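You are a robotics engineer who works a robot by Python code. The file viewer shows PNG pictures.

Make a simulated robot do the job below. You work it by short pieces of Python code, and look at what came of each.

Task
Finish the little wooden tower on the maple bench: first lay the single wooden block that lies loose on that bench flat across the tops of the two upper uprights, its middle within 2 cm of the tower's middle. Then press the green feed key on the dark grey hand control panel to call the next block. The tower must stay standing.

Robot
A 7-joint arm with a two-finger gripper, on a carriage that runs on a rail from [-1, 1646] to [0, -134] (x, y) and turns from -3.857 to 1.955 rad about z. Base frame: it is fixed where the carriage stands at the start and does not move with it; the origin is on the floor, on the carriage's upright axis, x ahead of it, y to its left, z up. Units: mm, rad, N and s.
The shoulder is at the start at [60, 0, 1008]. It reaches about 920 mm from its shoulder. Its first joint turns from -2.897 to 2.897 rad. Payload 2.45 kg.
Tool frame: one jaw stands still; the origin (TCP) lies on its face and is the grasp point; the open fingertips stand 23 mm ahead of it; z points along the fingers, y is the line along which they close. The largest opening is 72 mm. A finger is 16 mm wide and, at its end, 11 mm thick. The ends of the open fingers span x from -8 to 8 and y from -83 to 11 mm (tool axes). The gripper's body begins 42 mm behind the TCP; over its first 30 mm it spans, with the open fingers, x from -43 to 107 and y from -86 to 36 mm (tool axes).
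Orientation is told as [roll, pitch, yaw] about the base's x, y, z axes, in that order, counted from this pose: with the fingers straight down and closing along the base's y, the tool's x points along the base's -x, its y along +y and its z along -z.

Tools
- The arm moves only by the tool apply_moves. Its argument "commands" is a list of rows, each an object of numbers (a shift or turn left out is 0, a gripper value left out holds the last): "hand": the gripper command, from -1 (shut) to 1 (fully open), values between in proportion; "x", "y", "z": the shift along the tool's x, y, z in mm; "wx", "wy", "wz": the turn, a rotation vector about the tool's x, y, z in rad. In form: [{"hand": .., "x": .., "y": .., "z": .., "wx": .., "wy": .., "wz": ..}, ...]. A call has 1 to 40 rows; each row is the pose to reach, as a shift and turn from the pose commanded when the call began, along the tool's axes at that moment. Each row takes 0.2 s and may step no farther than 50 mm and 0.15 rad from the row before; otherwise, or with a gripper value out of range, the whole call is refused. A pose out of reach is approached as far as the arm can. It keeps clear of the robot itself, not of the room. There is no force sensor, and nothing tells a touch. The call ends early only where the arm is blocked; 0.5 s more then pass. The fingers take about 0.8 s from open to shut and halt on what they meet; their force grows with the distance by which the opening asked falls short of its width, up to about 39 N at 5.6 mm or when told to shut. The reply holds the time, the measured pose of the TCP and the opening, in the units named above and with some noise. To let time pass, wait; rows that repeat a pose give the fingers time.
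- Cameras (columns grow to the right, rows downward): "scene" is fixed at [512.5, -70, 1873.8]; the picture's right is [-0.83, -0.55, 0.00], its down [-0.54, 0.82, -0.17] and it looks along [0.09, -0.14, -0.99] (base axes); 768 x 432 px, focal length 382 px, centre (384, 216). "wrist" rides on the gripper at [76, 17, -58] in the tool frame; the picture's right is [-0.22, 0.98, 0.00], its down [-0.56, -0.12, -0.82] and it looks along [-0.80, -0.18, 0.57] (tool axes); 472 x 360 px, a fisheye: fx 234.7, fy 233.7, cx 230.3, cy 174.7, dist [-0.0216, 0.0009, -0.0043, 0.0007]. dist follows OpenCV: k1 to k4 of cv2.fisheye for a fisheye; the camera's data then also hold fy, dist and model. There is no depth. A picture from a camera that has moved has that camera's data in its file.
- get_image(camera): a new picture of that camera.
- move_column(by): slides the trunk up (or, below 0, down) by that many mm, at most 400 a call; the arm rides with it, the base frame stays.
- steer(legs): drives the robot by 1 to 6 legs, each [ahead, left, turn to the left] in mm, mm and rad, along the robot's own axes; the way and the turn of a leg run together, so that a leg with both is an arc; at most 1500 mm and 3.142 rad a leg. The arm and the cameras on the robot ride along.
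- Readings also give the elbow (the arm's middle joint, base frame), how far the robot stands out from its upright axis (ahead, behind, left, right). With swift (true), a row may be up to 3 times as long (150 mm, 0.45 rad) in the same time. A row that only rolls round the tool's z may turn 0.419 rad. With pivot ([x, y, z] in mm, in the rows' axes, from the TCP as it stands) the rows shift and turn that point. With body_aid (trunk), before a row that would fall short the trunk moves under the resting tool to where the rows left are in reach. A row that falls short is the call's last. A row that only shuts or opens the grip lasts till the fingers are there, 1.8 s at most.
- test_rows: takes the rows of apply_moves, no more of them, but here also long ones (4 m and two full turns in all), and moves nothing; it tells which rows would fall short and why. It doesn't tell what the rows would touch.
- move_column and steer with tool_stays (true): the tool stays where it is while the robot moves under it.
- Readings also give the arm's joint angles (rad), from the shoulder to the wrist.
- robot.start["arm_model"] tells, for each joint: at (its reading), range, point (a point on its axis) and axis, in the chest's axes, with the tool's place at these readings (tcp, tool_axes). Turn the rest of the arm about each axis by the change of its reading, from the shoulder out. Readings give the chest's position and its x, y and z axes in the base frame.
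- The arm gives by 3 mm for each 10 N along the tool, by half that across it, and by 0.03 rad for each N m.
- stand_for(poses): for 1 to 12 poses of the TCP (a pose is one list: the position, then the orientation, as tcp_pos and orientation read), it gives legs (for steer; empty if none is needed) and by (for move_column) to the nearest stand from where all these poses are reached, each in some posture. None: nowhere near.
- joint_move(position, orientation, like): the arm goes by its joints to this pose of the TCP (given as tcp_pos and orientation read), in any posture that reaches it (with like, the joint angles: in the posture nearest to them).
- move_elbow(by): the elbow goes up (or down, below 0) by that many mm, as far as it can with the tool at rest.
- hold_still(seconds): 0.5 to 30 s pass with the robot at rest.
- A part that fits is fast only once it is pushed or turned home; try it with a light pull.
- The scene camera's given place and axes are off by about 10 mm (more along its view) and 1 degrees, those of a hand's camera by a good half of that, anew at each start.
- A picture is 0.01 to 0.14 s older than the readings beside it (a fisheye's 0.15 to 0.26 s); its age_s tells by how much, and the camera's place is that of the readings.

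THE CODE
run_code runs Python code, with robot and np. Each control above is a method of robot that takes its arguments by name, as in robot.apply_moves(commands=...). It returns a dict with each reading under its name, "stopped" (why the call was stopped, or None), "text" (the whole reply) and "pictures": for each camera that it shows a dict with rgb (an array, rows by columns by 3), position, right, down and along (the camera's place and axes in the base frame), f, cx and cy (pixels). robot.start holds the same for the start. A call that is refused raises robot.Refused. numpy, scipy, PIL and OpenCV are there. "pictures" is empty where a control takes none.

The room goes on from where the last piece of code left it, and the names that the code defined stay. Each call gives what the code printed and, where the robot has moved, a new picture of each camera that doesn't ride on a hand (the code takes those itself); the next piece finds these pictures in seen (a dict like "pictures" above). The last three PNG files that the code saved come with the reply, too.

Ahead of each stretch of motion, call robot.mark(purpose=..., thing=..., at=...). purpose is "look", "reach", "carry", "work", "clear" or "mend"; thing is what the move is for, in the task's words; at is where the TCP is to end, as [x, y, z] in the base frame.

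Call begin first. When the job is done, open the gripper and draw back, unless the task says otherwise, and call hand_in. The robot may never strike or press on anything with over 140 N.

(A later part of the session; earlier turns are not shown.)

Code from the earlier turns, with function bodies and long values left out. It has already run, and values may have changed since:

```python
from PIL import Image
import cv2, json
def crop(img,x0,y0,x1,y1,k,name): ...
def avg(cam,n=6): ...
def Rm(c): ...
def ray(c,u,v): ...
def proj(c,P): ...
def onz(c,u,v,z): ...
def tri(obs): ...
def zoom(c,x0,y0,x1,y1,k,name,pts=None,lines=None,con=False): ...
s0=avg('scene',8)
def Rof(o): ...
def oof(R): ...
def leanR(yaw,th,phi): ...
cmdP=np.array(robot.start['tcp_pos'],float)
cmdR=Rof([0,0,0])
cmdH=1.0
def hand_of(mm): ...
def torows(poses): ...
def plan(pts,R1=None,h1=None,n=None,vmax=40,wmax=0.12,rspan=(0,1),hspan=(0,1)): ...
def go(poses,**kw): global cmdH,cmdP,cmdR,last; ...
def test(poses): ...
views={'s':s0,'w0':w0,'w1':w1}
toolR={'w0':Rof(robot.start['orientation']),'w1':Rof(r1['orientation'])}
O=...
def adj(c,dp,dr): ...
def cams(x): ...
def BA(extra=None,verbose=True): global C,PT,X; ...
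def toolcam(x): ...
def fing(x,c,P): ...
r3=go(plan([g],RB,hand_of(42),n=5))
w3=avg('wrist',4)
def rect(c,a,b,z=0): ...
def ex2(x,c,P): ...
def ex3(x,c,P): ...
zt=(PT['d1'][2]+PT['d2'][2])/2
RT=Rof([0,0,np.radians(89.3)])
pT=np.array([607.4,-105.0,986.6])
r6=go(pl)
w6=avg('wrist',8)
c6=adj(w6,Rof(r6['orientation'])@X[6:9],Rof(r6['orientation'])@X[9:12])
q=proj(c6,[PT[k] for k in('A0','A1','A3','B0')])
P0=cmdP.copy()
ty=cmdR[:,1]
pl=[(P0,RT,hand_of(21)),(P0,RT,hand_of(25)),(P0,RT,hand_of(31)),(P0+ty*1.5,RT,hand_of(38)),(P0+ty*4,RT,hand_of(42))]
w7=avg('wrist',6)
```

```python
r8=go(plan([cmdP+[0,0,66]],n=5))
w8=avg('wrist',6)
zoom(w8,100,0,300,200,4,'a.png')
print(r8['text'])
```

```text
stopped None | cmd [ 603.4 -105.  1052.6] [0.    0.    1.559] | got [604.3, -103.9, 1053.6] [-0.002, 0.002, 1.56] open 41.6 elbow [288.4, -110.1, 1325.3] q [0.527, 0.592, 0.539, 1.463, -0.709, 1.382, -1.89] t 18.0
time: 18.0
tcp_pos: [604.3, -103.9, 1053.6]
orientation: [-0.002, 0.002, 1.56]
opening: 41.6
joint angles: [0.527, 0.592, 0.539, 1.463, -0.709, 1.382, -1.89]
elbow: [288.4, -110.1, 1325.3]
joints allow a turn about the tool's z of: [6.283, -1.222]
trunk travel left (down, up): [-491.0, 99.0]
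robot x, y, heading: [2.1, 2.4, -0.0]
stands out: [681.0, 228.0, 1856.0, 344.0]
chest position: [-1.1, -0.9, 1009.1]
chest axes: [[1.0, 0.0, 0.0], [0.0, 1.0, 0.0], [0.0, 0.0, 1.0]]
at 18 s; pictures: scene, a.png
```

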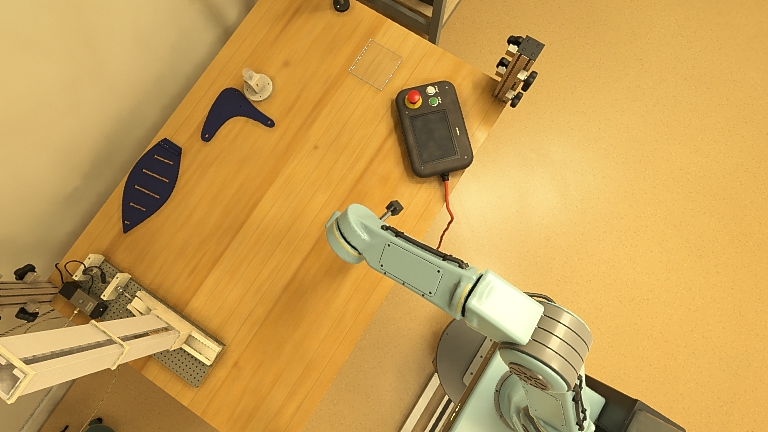

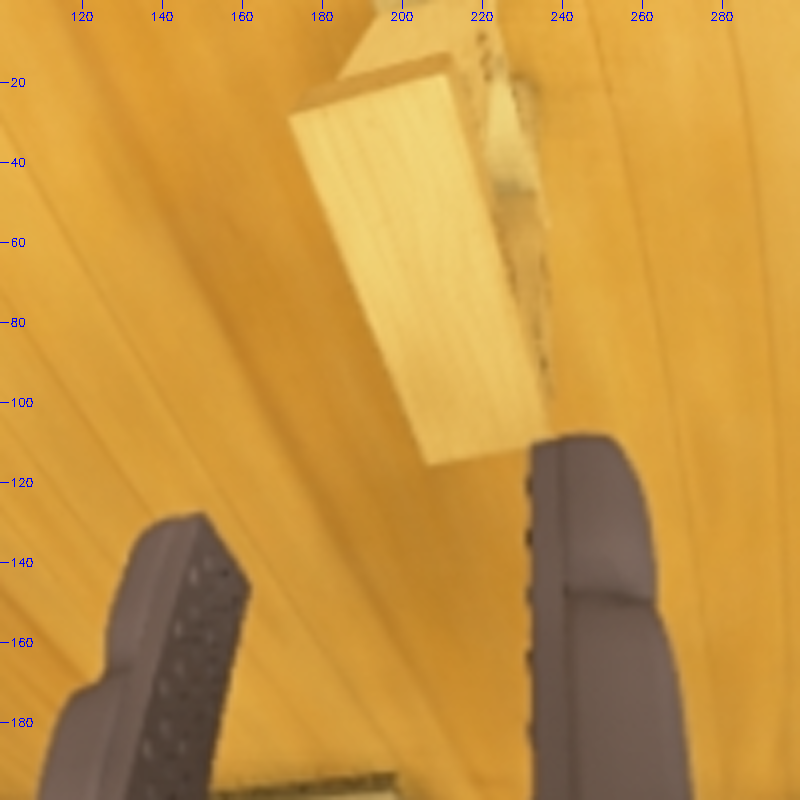

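```python
def wc(w,r): 
    T=Rof(r['orientation']); return adj(w,T@X[6:9],T@X[9:12])
c8=wc(w8,r8)
K=np.array([onz(c8,u,v,977.8) for u,v in [(171.3,28.7),(211,17.5),(238,109),(206.3,115.8)]]); print(K.round(1),K.mean(0).round(1))
robot.mark(purpose='reach',thing='green feed key',at=[680,-552,870])
r9=robot.steer(legs=[[0,-130,0]])
print(r9['text'])
w9=avg('wrist',6); s9=avg('scene',4)
zoom(w9,0,0,472,360,2,'w.png')
zoom(s9,325,205,405,285,10,'a.png')
```

```text
[[ 633.1 -141.3  977.8]
 [ 608.5 -141.2  977.8]
 [ 608.9  -67.4  977.8]
 [ 634.   -66.4  977.8]] [ 621.1 -104.1  977.8]
time: 19.5
tcp_pos: [601.8, -234.1, 1055.0]
orientation: [-0.002, 0.002, 1.559]
opening: 41.6
joint angles: [0.527, 0.592, 0.539, 1.463, -0.709, 1.382, -1.89]
elbow: [293.0, -240.0, 1328.2]
trunk travel left (down, up): [-492.0, 98.0]
robot x, y, heading: [-0.6, -128.8, -0.004]
stands out: [681.0, 228.0, 1986.0, 219.0]
chest position: [-1.1, -129.0, 1008.6]
chest axes: [[1.0, -0.0018, 0.0], [0.0018, 1.0, 0.0001], [0.0, -0.0001, 1.0]]
at 20 s; pictures: scene, w.png, a.png
```

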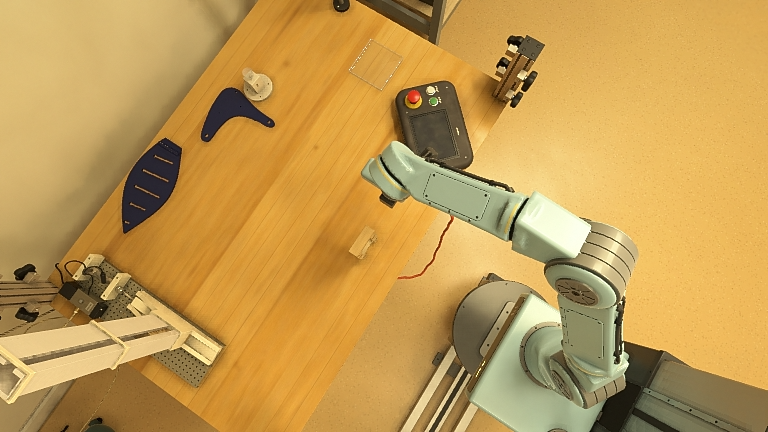

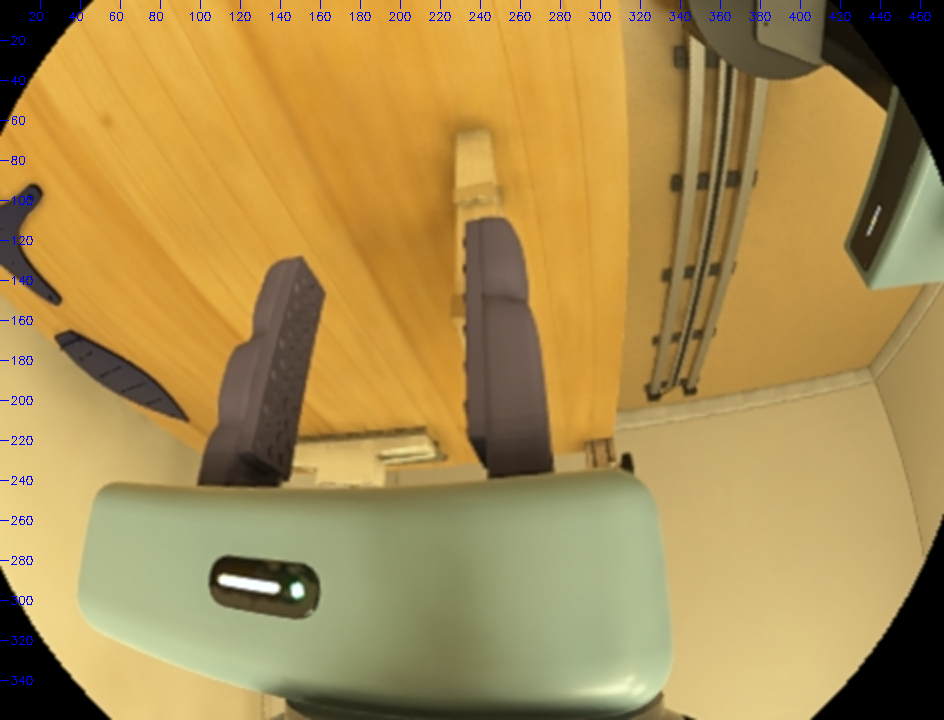

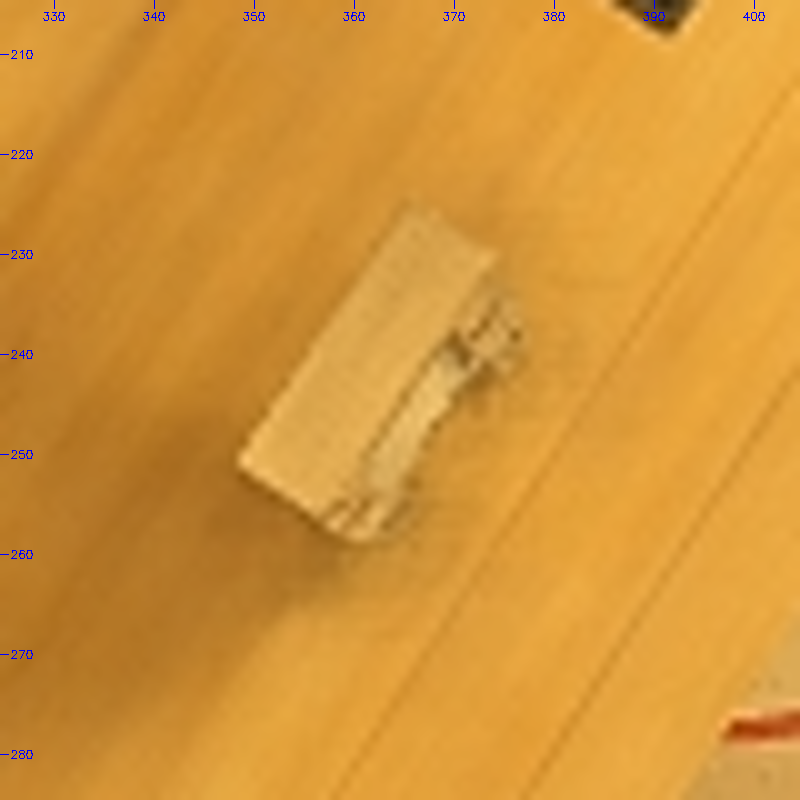

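```python
cmdP=np.array([602.5,-235.0,1053.3]); 
G=PT['green'].copy()
RK=leanR(np.radians(80),np.radians(21),np.radians(-34))
print('down in tool',RK.T@[0,0,-1],oof(RK))
tipc=np.array([-2.5,3.5,23.])
hov=G+[0,0,32]-RK@tipc
pl=plan([[640,-400,1010],[hov[0]-6,hov[1]+22,hov[2]+40],hov],RK,-1,vmax=44,rspan=(0,0.85),hspan=(0.1,0.7))
print(np.array([p[0] for p in pl]).round())
test(pl+[(hov-[0,0,40],RK,-1)])
```

```text
down in tool [-0.14576138  0.32738541  0.93358043] [-0.33727803  0.14628253  1.3713147 ]
[[ 604. -241. 1052.]
 [ 607. -258. 1047.]
 [ 613. -283. 1041.]
 [ 620. -316. 1032.]
 [ 628. -353. 1022.]
 [ 638. -393. 1012.]
 [ 649. -433. 1001.]
 [ 659. -472.  988.]
 [ 669. -505.  970.]
 [ 676. -530.  947.]
 [ 680. -544.  925.]
 [ 682. -552.  909.]
 [ 683. -555.  903.]]
every row is in reach
at 20 s; pictures: scene
```

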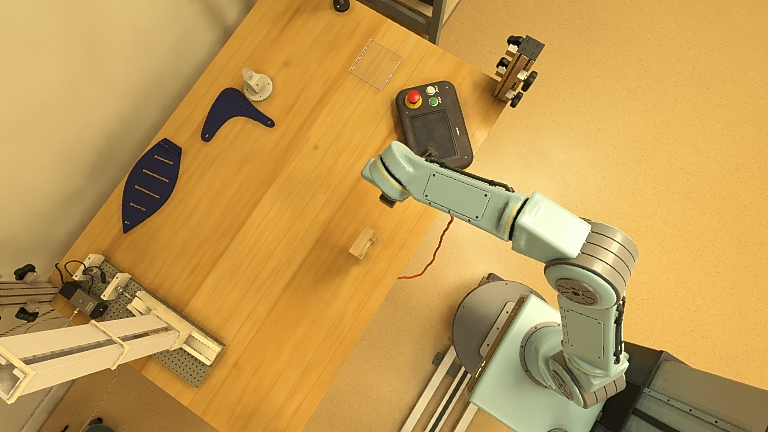

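```python
robot.mark(purpose='reach',thing='green feed key',at=[float(v) for v in hov])
r10=go(pl)
w10=avg('wrist',8)
c10=wc(w10,r10)
q=proj(c10,[PT[k] for k in('green','white','red','scr3','scr4','logo','scr1','scr2')]); print(q.round(1))
zoom(w10,0,0,472,360,2,'w.png',pts=q)
zoom(w10,150,0,290,140,7,'a.png',pts=q)
```

```text
stopped None | cmd [ 682.8 -554.8  903.3] [-0.337  0.146  1.371] | got [683.1, -554.5, 905.3] [-0.345, 0.147, 1.372] open 0.1 elbow [346.0, -377.3, 1157.9] q [0.752, 1.105, 0.405, 0.906, -0.728, 0.965, -2.023] t 22.6
[[261.1  91.8]
 [210.1  64.1]
 [196.  152.4]
 [233.9 167.4]
 [244.3  -5.8]
 [426.9 139.4]
 [468.8 191.9]
 [370.2 241.6]]
at 23 s; pictures: scene, w.png, a.png
```

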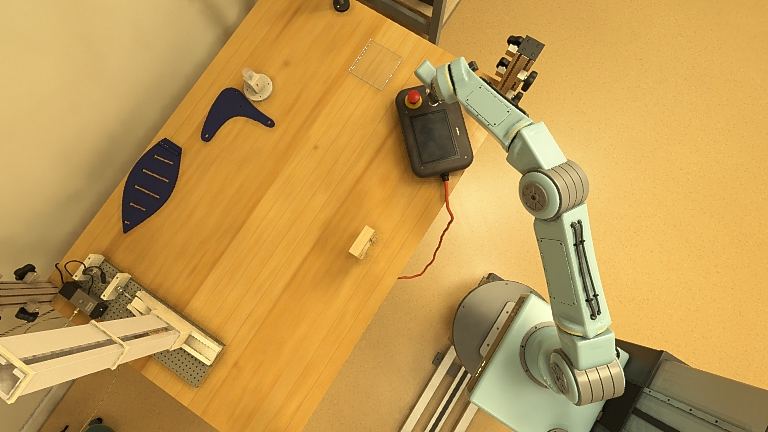

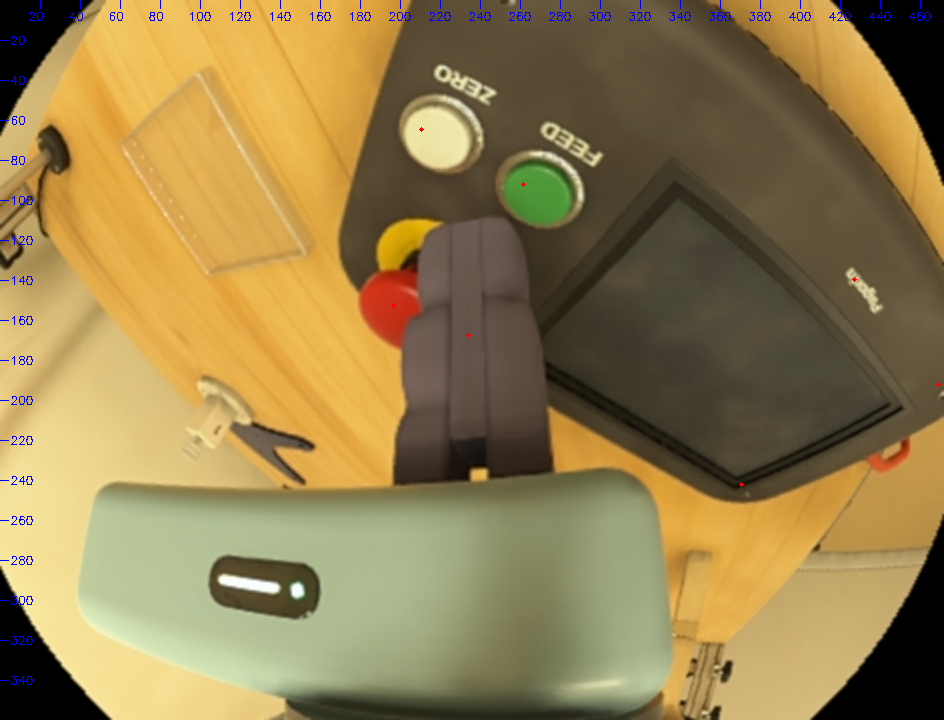

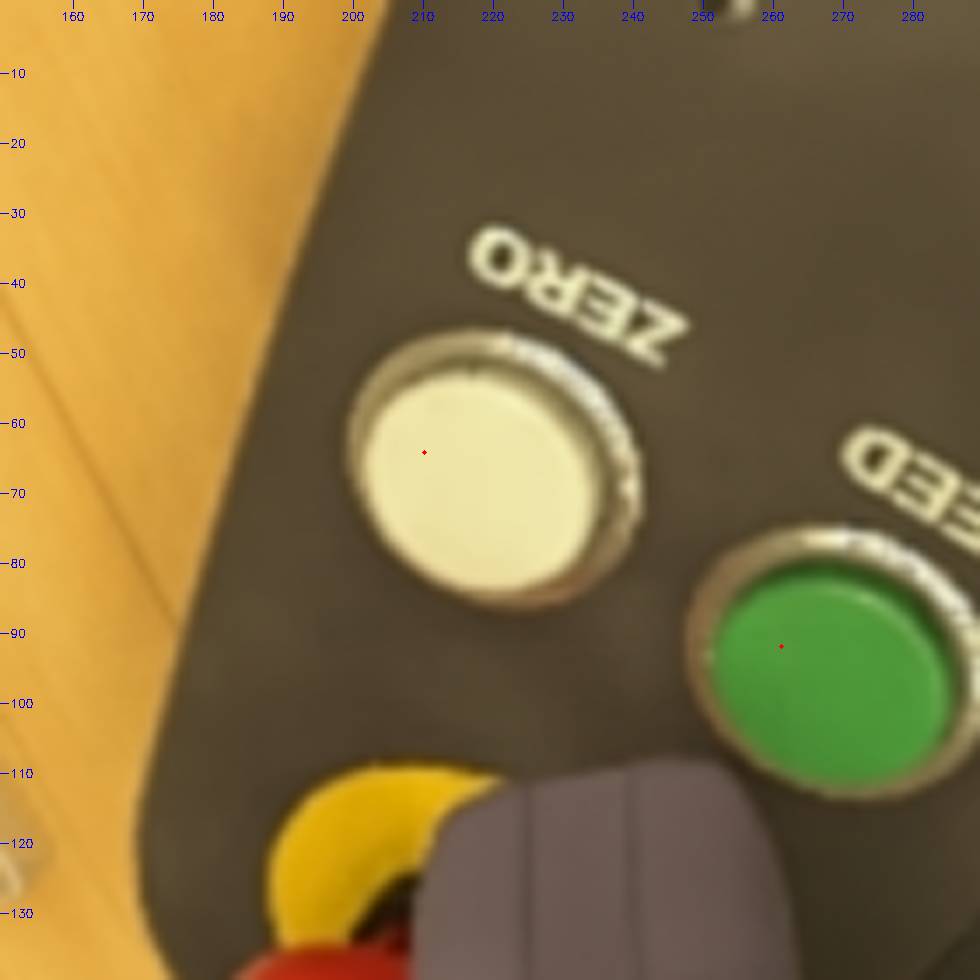

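```python
views['w10']=w10; toolR['w10']=Rof(r10['orientation'])
O['green']['w10']=(268.3,97.0); O['white']['w10']=(218.4,68.6); O['logo']['w10']=(431.6,144.8); O['scr2']['w10']=(373.2,246.8)
BA(ex3)
zoom(w10,235,55,315,125,12,'a.png',pts=proj(C['w10'],PT['green']))
zoom(w10,340,120,472,260,7,'b.png')
G=PT['green']
for u,v in [(251.2,93.5),(285.2,100),(266,81.7),(270.5,112)]: print(np.linalg.norm(onz(C['w10'],u,v,G[2])-G))
print('tcp from cam',C['w10']['position']-toolR['w10']@toolcam(X)['position'], X[-3*len(O)-6:-3*len(O)])
```

```text
cost 23.462015844363073 scene [ 6.7 -6.8  0.1] [ 1.41 -0.34 -0.62] wrist [ 0.7 -1.8 -3. ] [0.5 0.4 0.8] [ 0.01 -0.36  0.18]
topA [ 619.5 -132.4  963.5] [0.7 0.5 0.9] {'s': [0.1, -0.2], 'w0': [0.4, 0.0], 'w1': [-0.1, 0.0]}
topB [620.5 -76.9 963.5] [1.2 1.  0.9] {'s': [0.0, -0.3], 'w0': [0.3, -0.0]}
sLA [ 606.9 -134.5  837.4] [1.8 0.8 2.2] {'w0': [0.0, -0.0], 'w1': [-0.0, 0.0]}
sLB [608.6 -79.1 836.1] [2.  0.9 2.5] {'w0': [-0.1, 0.1], 'w1': [0.0, -0.1]}
sBeam [ 607.7 -106.6  881.2] [1.8 0.8 2.1] {'w0': [-0.0, 0.1], 'w1': [0.0, -0.0]}
sUA [ 607.3 -131.8  926.5] [0.7 0.6 1.1] {'w0': [-0.1, -0.1], 'w1': [-0.1, 0.0], 'w5': [0.0, 0.1]}
c0 [759.8 107.7 813.3] [1.3 0.6 1.2] {'s': [-0.1, 0.0], 'w0': [-0.5, 0.1], 'w1': [-0.2, -0.2], 'w2': [0.0, 0.0], 'w3': [0.1, -0.1]}
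c1 [694.8  70.2 813.1] [0.8 0.5 1.2] {'s': [-0.1, 0.1], 'w0': [0.1, 0.4], 'w1': [0.3, 0.2], 'w2': [0.3, 0.2], 'w3': [-0.2, -0.0]}
c2 [682.3  91.7 813.3] [0.8 0.5 1.2] {'s': [0.0, 0.1], 'w0': [-0.5, -0.2], 'w1': [0.0, 0.2], 'w2': [-0.7, 0.2], 'w3': [0.2, -0.1]}
c3 [747.2 129.4 813.3] [1.4 1.  1.2] {'s': [0.0, 0.1], 'w0': [-0.1, 0.0], 'w1': [-0.0, 0.0]}
green [ 682.6 -553.9  850.3] [0.9 0.8 1.3] {'s': [0.1, -0.1], 'w0': [0.3, 0.1], 'w1': [-0.0, 0.0], 'w10': [0.0, -0.0]}
white [ 706.3 -577.9  851. ] [1.1 0.7 1.5] {'s': [0.2, 0.2], 'w0': [0.2, 0.1], 'w1': [-0.1, -0.3], 'w10': [-0.1, 0.0]}
red [ 733.6 -526.9  871. ] [1.6 1.4 1.8] {'s': [-0.1, 0.1], 'w0': [-0.1, 0.0], 'w1': [-0.0, 0.0]}
logo [ 578.9 -514.6  846.5] [1.  0.9 1. ] {'s': [-0.1, 0.1], 'w0': [0.1, -0.1], 'w1': [-0.2, 0.1], 'w10': [-0.0, -0.0]}
scr1 [ 520.8 -462.9  844.7] [1.2 1.2 1.7] {'s': [-0.1, -0.0], 'w0': [0.0, -0.1], 'w1': [-0.1, -0.0]}
scr2 [ 605.1 -371.7  845.9] [0.9 1.1 1.1] {'s': [0.2, 0.4], 'w1': [-0.1, 0.3], 'w10': [-0.0, -0.1]}
scr3 [ 729.3 -486.8  845.8] [1.6 1.3 1.9] {'s': [0.0, -0.1], 'w0': [0.0, 0.3], 'w1': [0.1, -0.3]}
scr4 [ 673.6 -612.   845.8] [1.7 1.7 2.1] {'s': [-0.1, -0.2], 'w0': [0.4, -0.5], 'w1': [-0.4, 0.1]}
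A0 [ 606.8 -138.9  963.5] [0.6 0.5 0.9] {'w5': [-0.0, 0.1], 'w1': [-0.1, -0.2], 's': [-0.0, -0.2]}
A1 [ 631.3 -140.3  963.6] [0.7 0.5 0.9] {'w5': [-0.2, -0.1], 'w1': [0.2, -0.3], 's': [0.2, 0.4]}
A3 [ 607.6 -124.6  963.4] [0.6 0.5 0.9] {'w5': [0.2, -0.2], 'w1': [0.4, 0.6], 's': [-0.2, -0.6]}
B0 [607.3 -82.6 963.5] [0.9 0.6 0.9] {'w1': [-0.1, 0.0], 's': [-0.0, 0.1]}
d1 [694.8  70.3 798.6] [0.9 0.5 1.4] {'w3': [-0.4, 0.0], 'w2': [0.5, -0.2]}
d2 [682.3  91.6 799.6] [0.8 0.5 1.6] {'w3': [0.3, 0.1], 'w2': [-0.1, -0.1]}
10.469462637186515
10.080495434742588
10.11760805735456
10.65012179274984
tcp from cam [ 683.83081824 -553.71507691  904.62879108] [ 0.18416681 -0.19372017 -0.07925631 -0.00075734 -0.00047667 -0.00027375]
at 23 s; pictures: a.png, b.png
```

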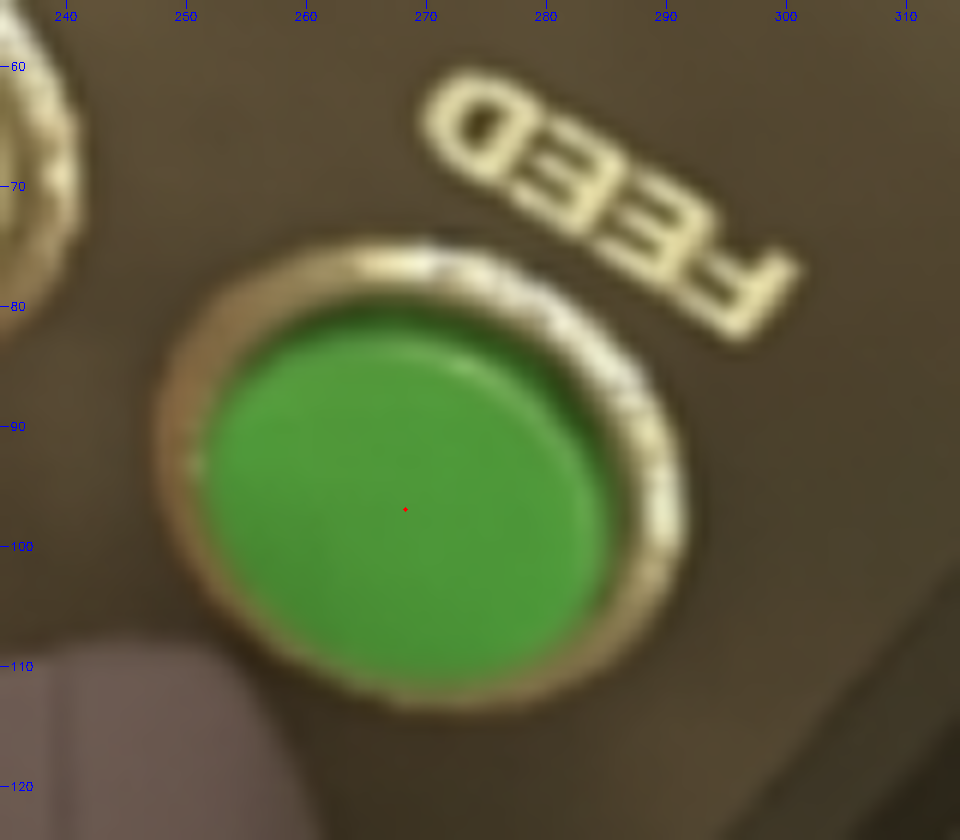

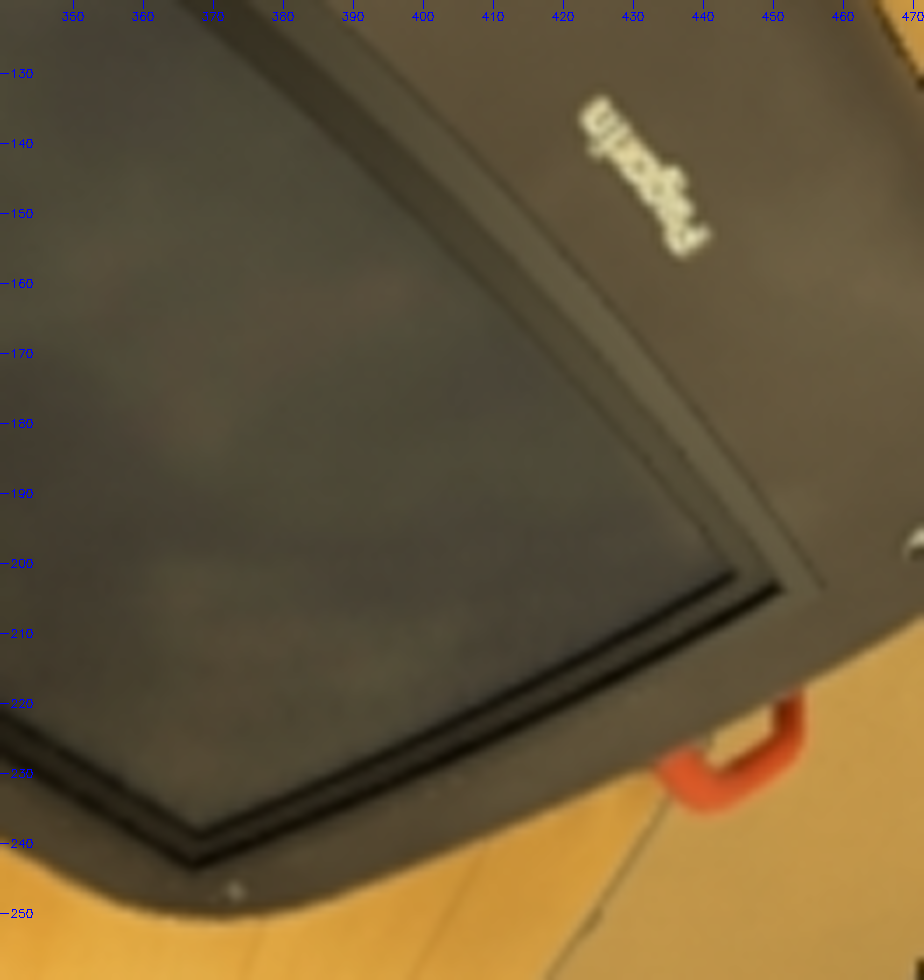

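```python
Rm10=toolR['w10']; tipc=np.array([-1.5,5,23.]); off=np.array([0.7,0.7,1.6])
touch=G+[0,0,1.3]-Rm10@tipc-off
press=touch-[0,0,5.5]
print(touch,press)
robot.mark(purpose='work',thing='green feed key',at=[float(v) for v in press])
P0=cmdP.copy(); pl=[]
for dz,sx in zip([26,17,9,3.5,0,-3,-5.5],[0.35,0.8,1,1,1,1,1]):
    pl.append((np.array([P0[0]+(touch[0]-P0[0])*sx,P0[1]+(touch[1]-P0[1])*sx,touch[2]+dz]),RK,-1))
r11=go(pl)
w11=avg('wrist',6)
c11=wc(w11,r11)
ring=lambda c,r,z:np.array([[c[0]+r*np.cos(a),c[1]+r*np.sin(a),z] for a in np.linspace(0,2*np.pi,25)])
zoom(w11,0,0,472,360,2,'w.png')
zoom(w11,160,60,290,170,8,'a.png',pts=np.r_[proj(c11,ring(G,10.3,G[2])),proj(c11,ring(PT['white'],10.3,PT['white'][2]))])
```

```text
[ 679.27764549 -552.12878477  873.34876579] [ 679.27764549 -552.12878477  867.84876579]
stopped None | cmd [ 679.3 -552.1  867.8] [-0.337  0.146  1.371] | got [679.3, -552.7, 873.3] [-0.347, 0.149, 1.372] open 0.1 elbow [350.6, -383.0, 1150.3] q [0.756, 1.126, 0.394, 0.96, -0.724, 0.876, -1.969] t 24.3
at 24 s; pictures: scene, w.png, a.png
```

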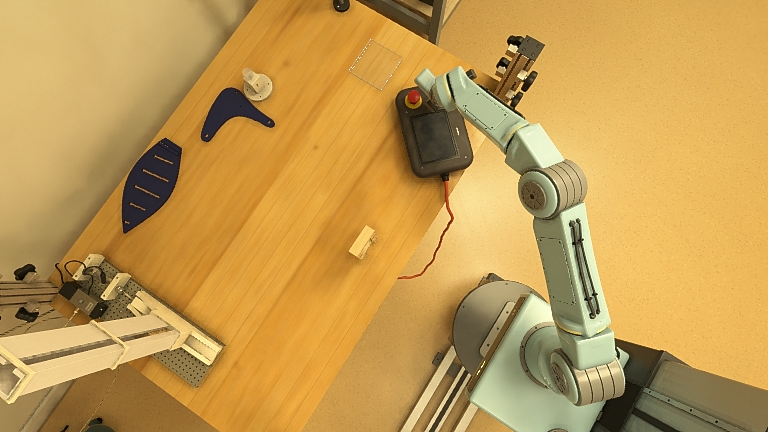

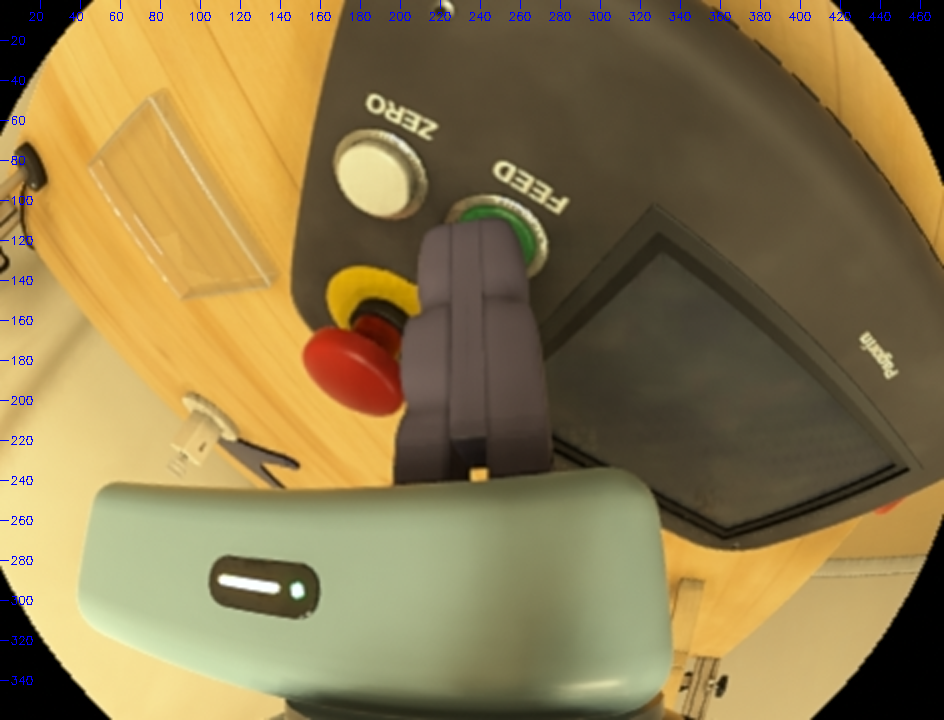

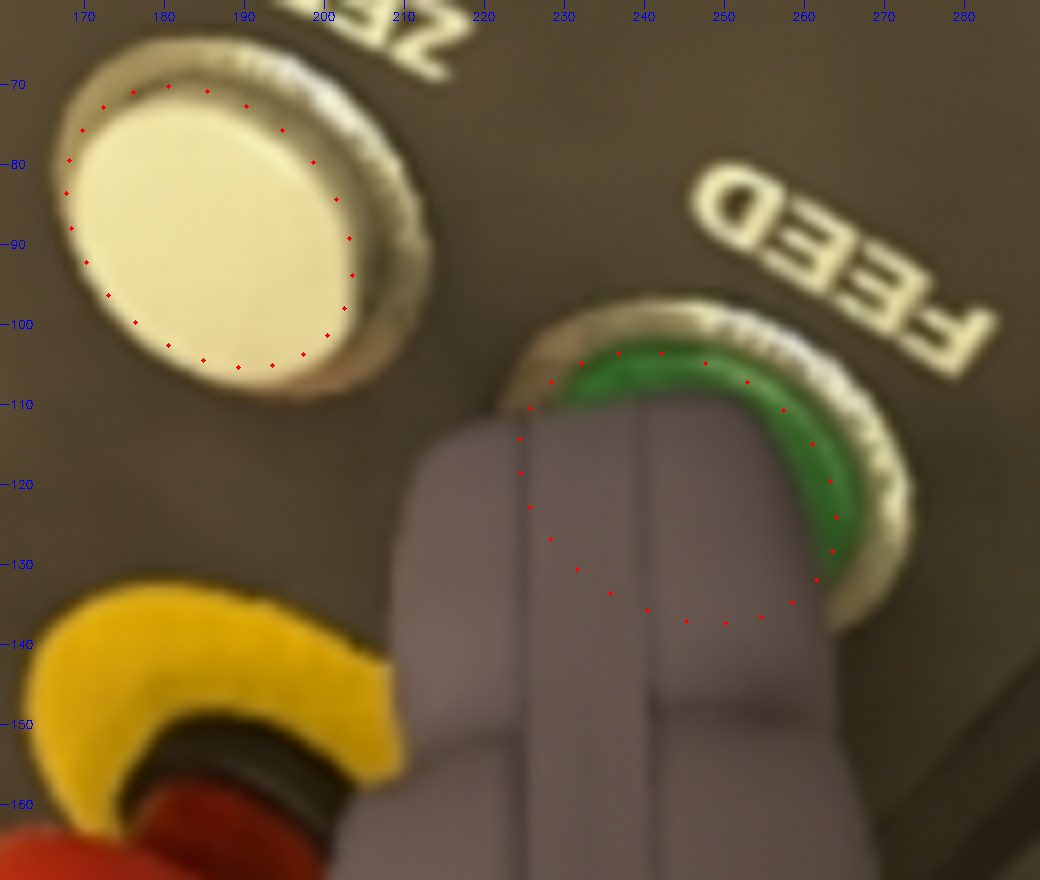

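```python
def contour(w,mask):
    big=cv2.resize(w['rgb'],None,fx=4,fy=4,interpolation=cv2.INTER_CUBIC).astype(int)
    m=mask(big).astype(np.uint8); cs,_=cv2.findContours(m,cv2.RETR_EXTERNAL,cv2.CHAIN_APPROX_NONE)
    return cs
views['w11']=w11; toolR['w11']=Rof(r11['orientation'])
O['white']['w11']=(186.3,89.8); O['logo']['w11']=(439.2,177.5); O['scr2']['w11']=(367.7,272.5)
BA(ex3,verbose=False)
G=PT['green']; print(G,PT['white'])
for d in (0,):
    zoom(w11,220,88,284,146,16,'a.png',lines=[proj(C['w11'],ring(G,10.2,G[2]-dd)) for dd in (0,3)])
zoom(w11,220,88,284,146,16,'b.png')
print('tcp from cam',C['w11']['position']-toolR['w11']@toolcam(X)['position'])
for u,v in [(245,102.3),(255,105.5),(262,111.5),(266.7,121),(235,104.3)]:
    print([round(float(np.linalg.norm((onz(C['w11'],u,v,G[2]-dd)-G)[:2])),1) for dd in (0,1,2,3,4)])
```

```text
cost 25.358233372462884 scene [ 7.1 -7.1  0.1] [ 1.43 -0.32 -0.66] wrist [ 0.7 -1.8 -3. ] [0.5 0.4 0.8] [ 0.01 -0.35  0.19]
[ 682.17661099 -553.65642689  850.6925638 ] [ 705.84652476 -577.5305929   851.30557867]
tcp from cam [ 679.52539472 -550.87983358  874.56359869]
[12.0, 11.4, 10.7, 10.1, 9.5]
[12.2, 11.5, 10.7, 10.0, 9.3]
[11.9, 11.2, 10.5, 9.9, 9.2]
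[11.3, 10.8, 10.5, 10.1, 9.8]
[11.1, 10.7, 10.3, 10.0, 9.7]
at 24 s; pictures: a.png, b.png
```

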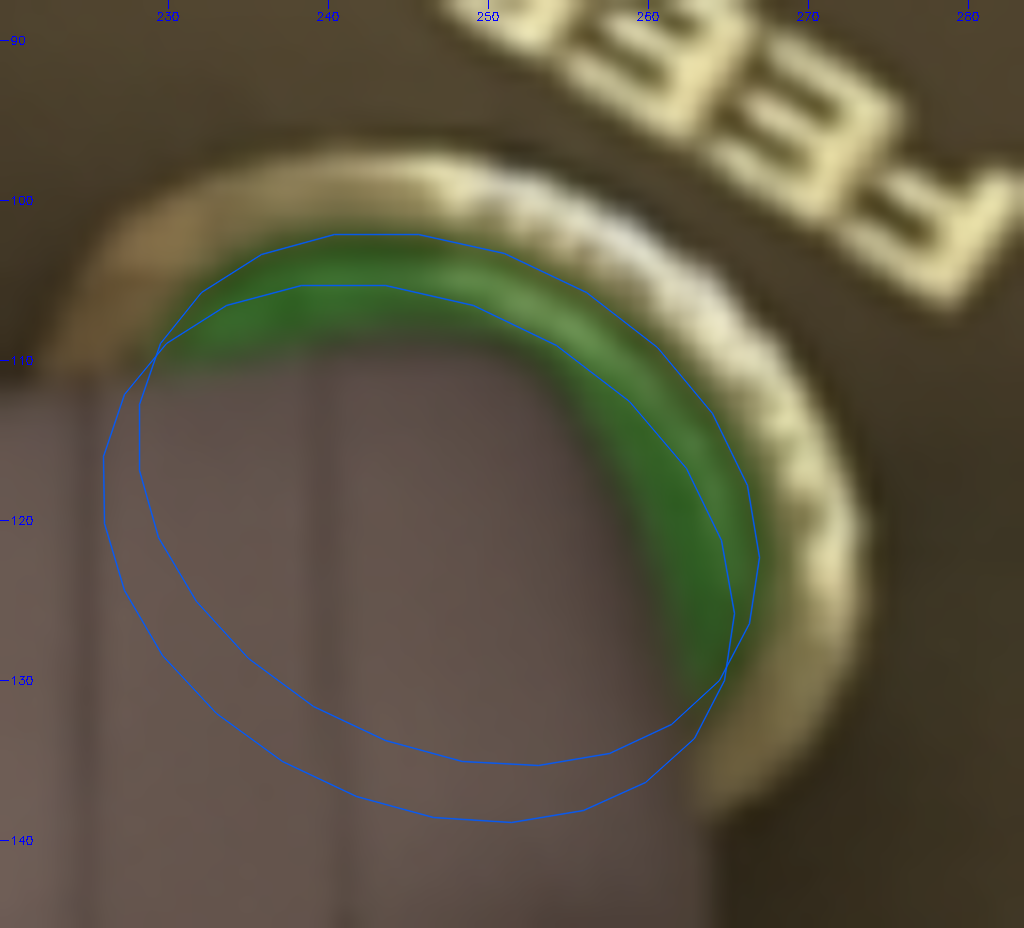

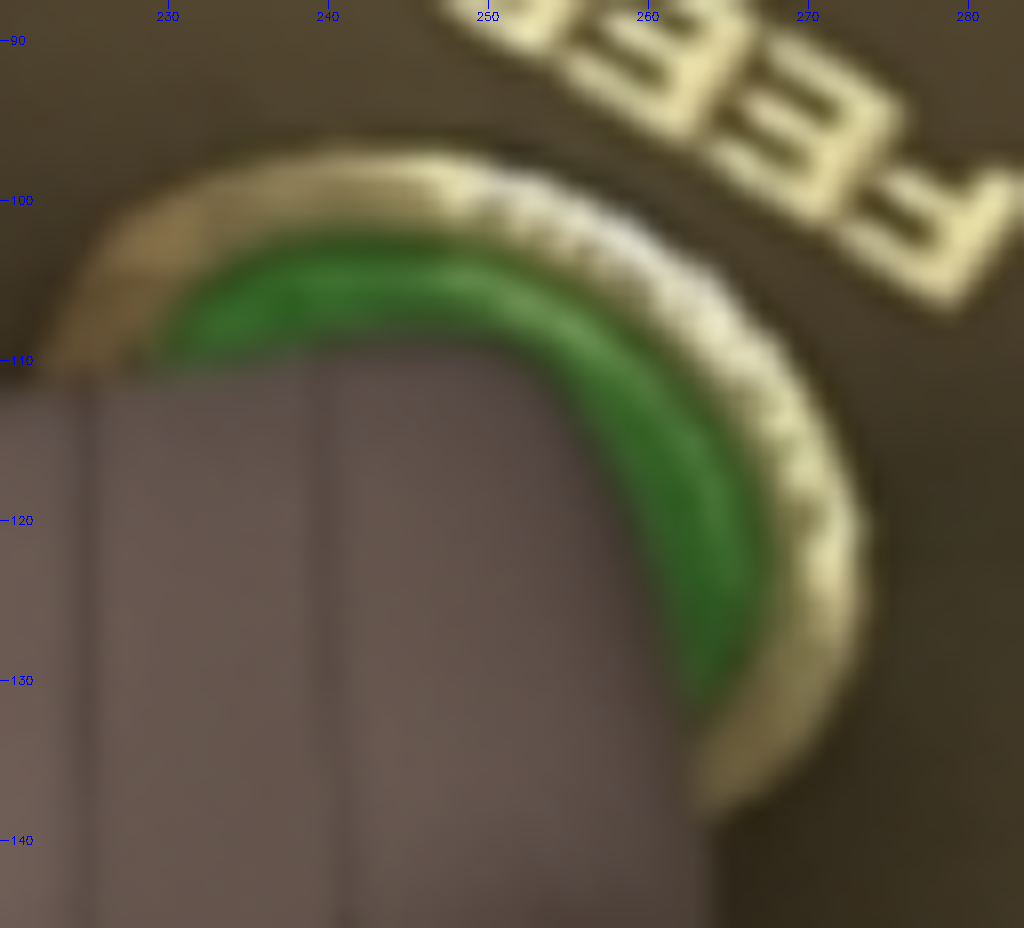

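```python
r12=go([(cmdP-[0,0,2.5],RK,-1)])
w12=avg('wrist',6)
zoom(w12,220,88,284,146,16,'b.png')
zoom(w12,0,0,472,360,2,'w.png')
g1=cv2.cvtColor(w11['rgb'],cv2.COLOR_RGB2GRAY).astype(np.float32); g2=cv2.cvtColor(w12['rgb'],cv2.COLOR_RGB2GRAY).astype(np.float32)
for nm,(x0,y0,x1,y1) in {'FEED':(243,76,288,104),'white':(162,60,216,112)}.items():
    M=np.eye(2,3,dtype=np.float32); print(nm,cv2.findTransformECC(g1[y0:y1,x0:x1],g2[y0:y1,x0:x1],M,cv2.MOTION_TRANSLATION)[1][:,2])
```

```text
stopped None | cmd [ 679.3 -552.1  865.3] [-0.337  0.146  1.371] | got [679.3, -552.7, 873.3] [-0.349, 0.149, 1.372] open 0.1 elbow [350.6, -383.0, 1150.3] q [0.757, 1.127, 0.394, 0.96, -0.724, 0.873, -1.969] t 24.7
FEED [-0.12753087  0.18363518]
white [-0.18111804  0.1848382 ]
at 25 s; pictures: scene, b.png, w.png
```

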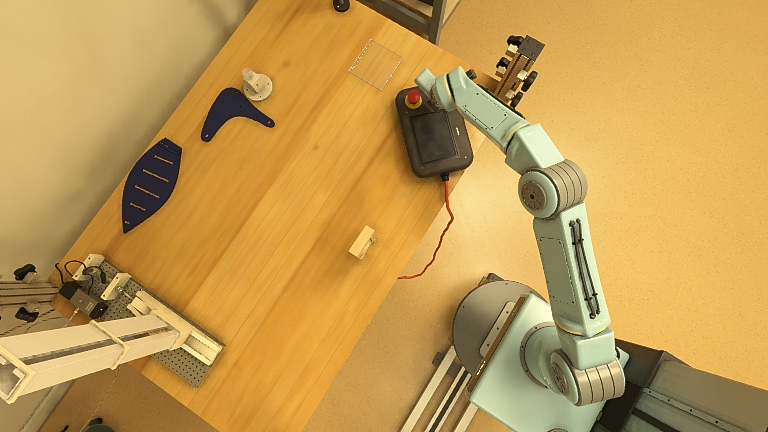

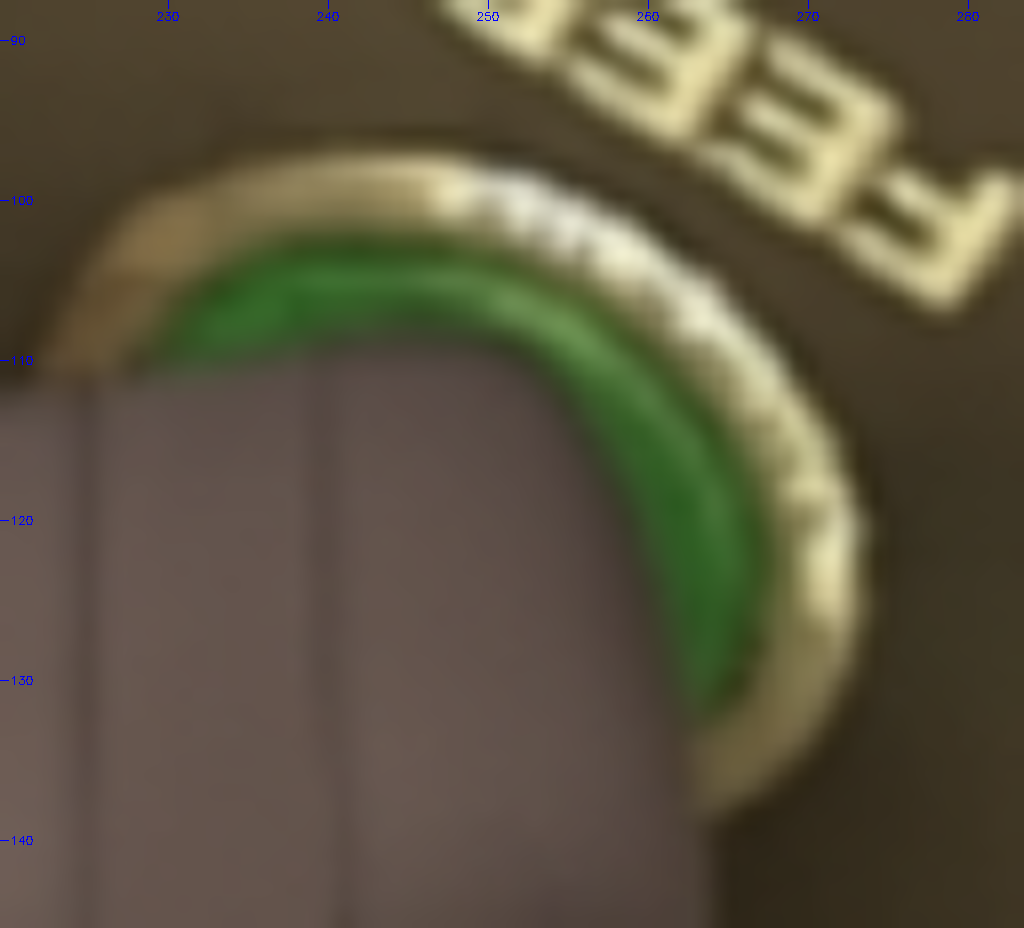

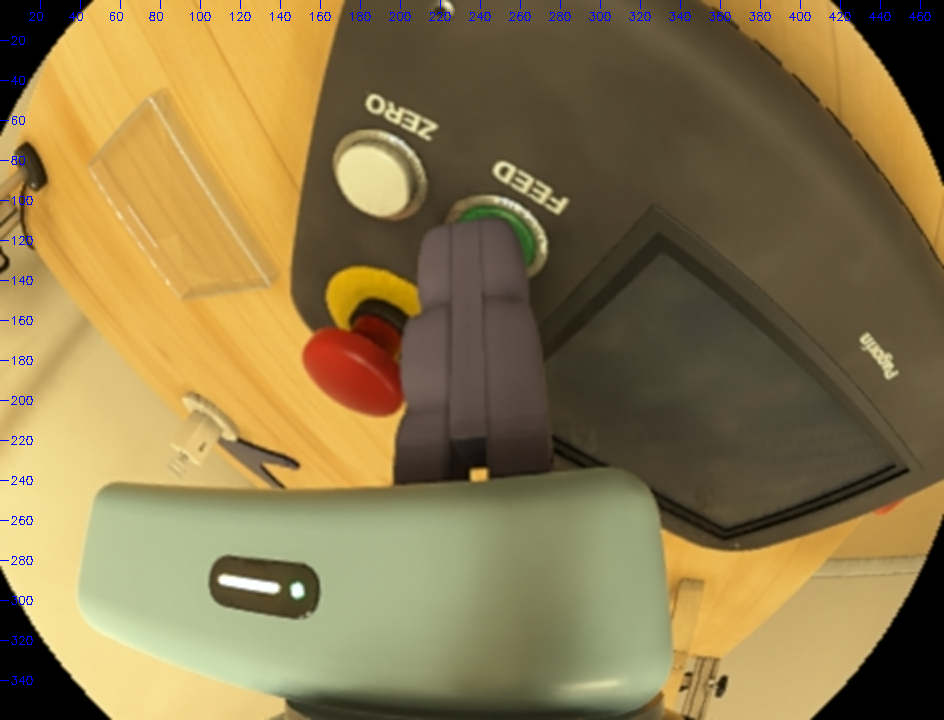

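```python
tc=toolcam(X); c=C['w11']
Tt=Rm(c).T@Rm(tc); tp=c['position']-Tt@tc['position']
print('key centre (pressed) in tool',Tt.T@(G-[0,0,2.3]-tp),'down',Tt.T@[0,0,-1])
for p in [(-8,0,23),(-8,4,23),(-8,8,23),(-8,11,23),(8,8,23),(8,11,23),(0,8,23),(8,0,23),(-8,-4,23)]:
    Pw=tp+Tt@np.array(p); print(p,'r',np.linalg.norm((Pw-G)[:2]).round(1),'z rel top',(Pw[2]-G[2]).round(1))
# shape of fingertip silhouette, on the plane x=+8
for u,v in [(232,110),(240,108.7),(247,108.4),(251,109.3),(254,112),(257,117),(260,124),(262.5,133)]:
    d=ray(tc,u,v); print((u,v),(tc['position']+d*(8-tc['position'][0])/d[0]).round(1))
zoom(w12,158,56,222,116,16,'a.png',lines=[proj(c,ring(PT['white'],r,PT['white'][2]-dd)) for r,dd in ((10.2,0),(10.2,3),(13,4))])
zoom(w12,158,56,222,116,16,'b.png')
```

```text
key centre (pressed) in tool [-1.77859921  6.06141464 25.666906  ] down [-0.14909888  0.33735846  0.92949384]
(-8, 0, 23) r 8.3 z rel top 1.3
(-8, 4, 23) r 6.7 z rel top -0.1
(-8, 8, 23) r 7.0 z rel top -1.4
(-8, 11, 23) r 8.4 z rel top -2.4
(8, 8, 23) r 9.8 z rel top 1.0
(8, 11, 23) r 11.0 z rel top -0.0
(0, 8, 23) r 3.1 z rel top -0.2
(8, 0, 23) r 10.2 z rel top 3.7
(-8, -4, 23) r 11.1 z rel top 2.6
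(232, 110) [ 8.   0.8 23.5]
(240, 108.7) [ 8.   4.5 23.5]
(247, 108.4) [ 8.   7.8 22.9]
(251, 109.3) [ 8.   9.6 21.8]
(254, 112) [ 8.  10.8 19.5]
(257, 117) [ 8.  11.9 15.8]
(260, 124) [ 8.  12.8 11.1]
(262.5, 133) [ 8.  13.3  5.6]
at 25 s; pictures: a.png, b.png
```

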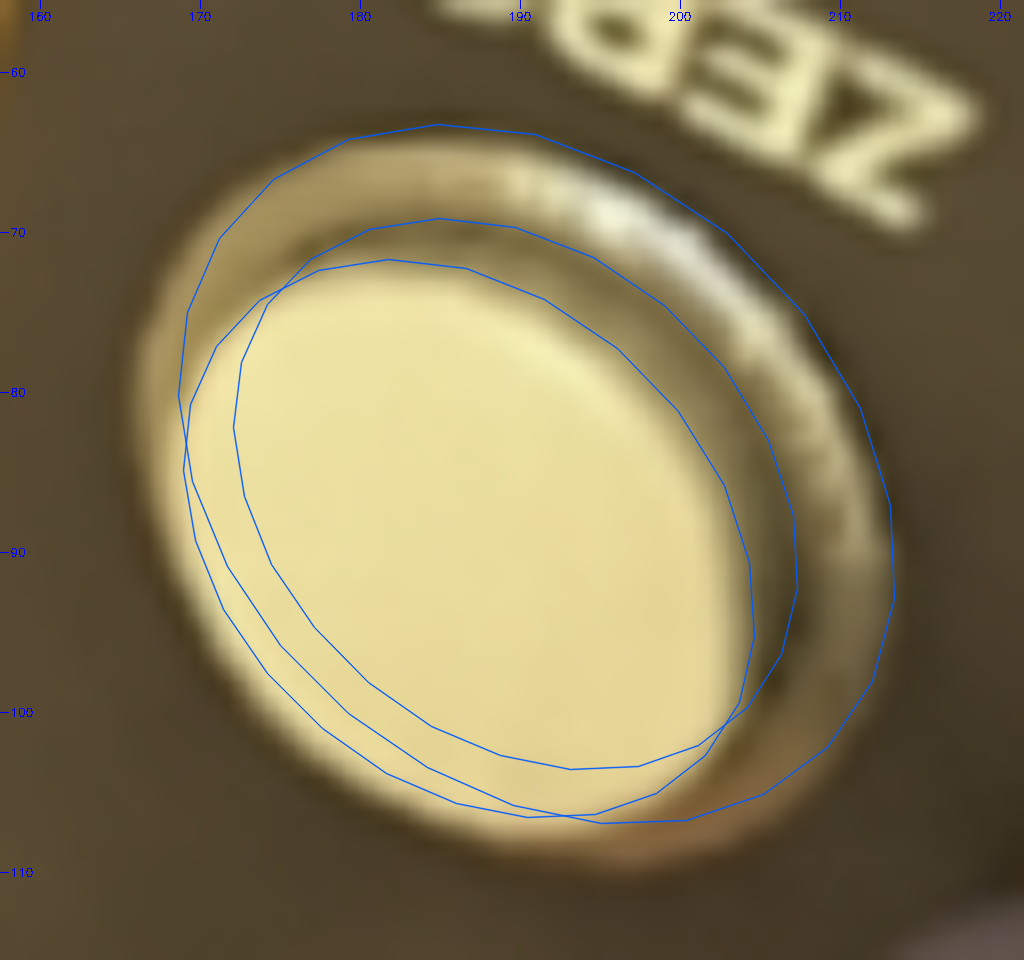

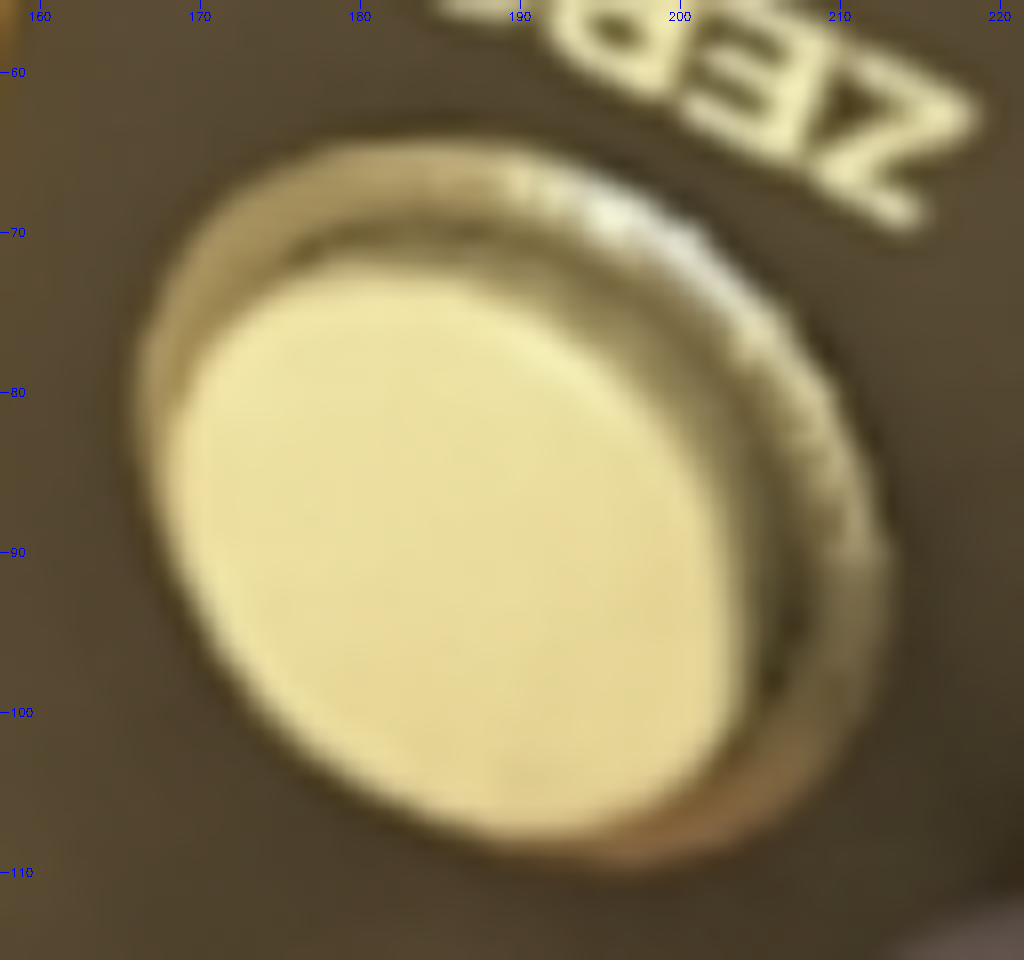

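```python
end=[630,-505,1010]
robot.mark(purpose='clear',thing='green feed key',at=end)
pl=plan([cmdP+[0,0,35],cmdP+[-12,11,88],end],RK,1,n=9,hspan=(0.5,1.0))
print(np.array([list(p[0])+[p[2]] for p in pl]).round(1))
r13=go(pl)
w13=avg('wrist',6); s13=avg('scene',8)
zoom(w13,0,0,472,360,2,'w.png')
zoom(s13,325,205,405,285,10,'a.png',pts=proj(C['s'],[[620,-104.6,978]]))
df=np.abs(s13['rgb'].astype(int)-s0['rgb'].astype(int)).max(2)
Image.fromarray(np.clip(df*4,0,255).astype(np.uint8)).save('d.png')
```

```text
[[ 6.7950e+02 -5.5230e+02  8.7110e+02 -1.0000e+00]
 [ 6.7970e+02 -5.5250e+02  8.8660e+02 -1.0000e+00]
 [ 6.7850e+02 -5.5150e+02  9.0880e+02 -1.0000e+00]
 [ 6.7370e+02 -5.4710e+02  9.3450e+02 -1.0000e+00]
 [ 6.6460e+02 -5.3860e+02  9.5940e+02 -8.0000e-01]
 [ 6.5270e+02 -5.2720e+02  9.8020e+02 -3.0000e-01]
 [ 6.4130e+02 -5.1610e+02  9.9590e+02  1.0000e-01]
 [ 6.3310e+02 -5.0800e+02  1.0062e+03  6.0000e-01]
 [ 6.3000e+02 -5.0500e+02  1.0100e+03  1.0000e+00]]
stopped None | cmd [ 630. -505. 1010.] [-0.337  0.146  1.371] | got [629.6, -505.0, 1010.5] [-0.346, 0.146, 1.365] open 71.9 elbow [281.5, -346.4, 1268.2] q [0.824, 0.789, 0.461, 1.251, -0.719, 0.955, -1.93] t 26.9
at 27 s; pictures: scene, w.png, a.png, d.png
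```

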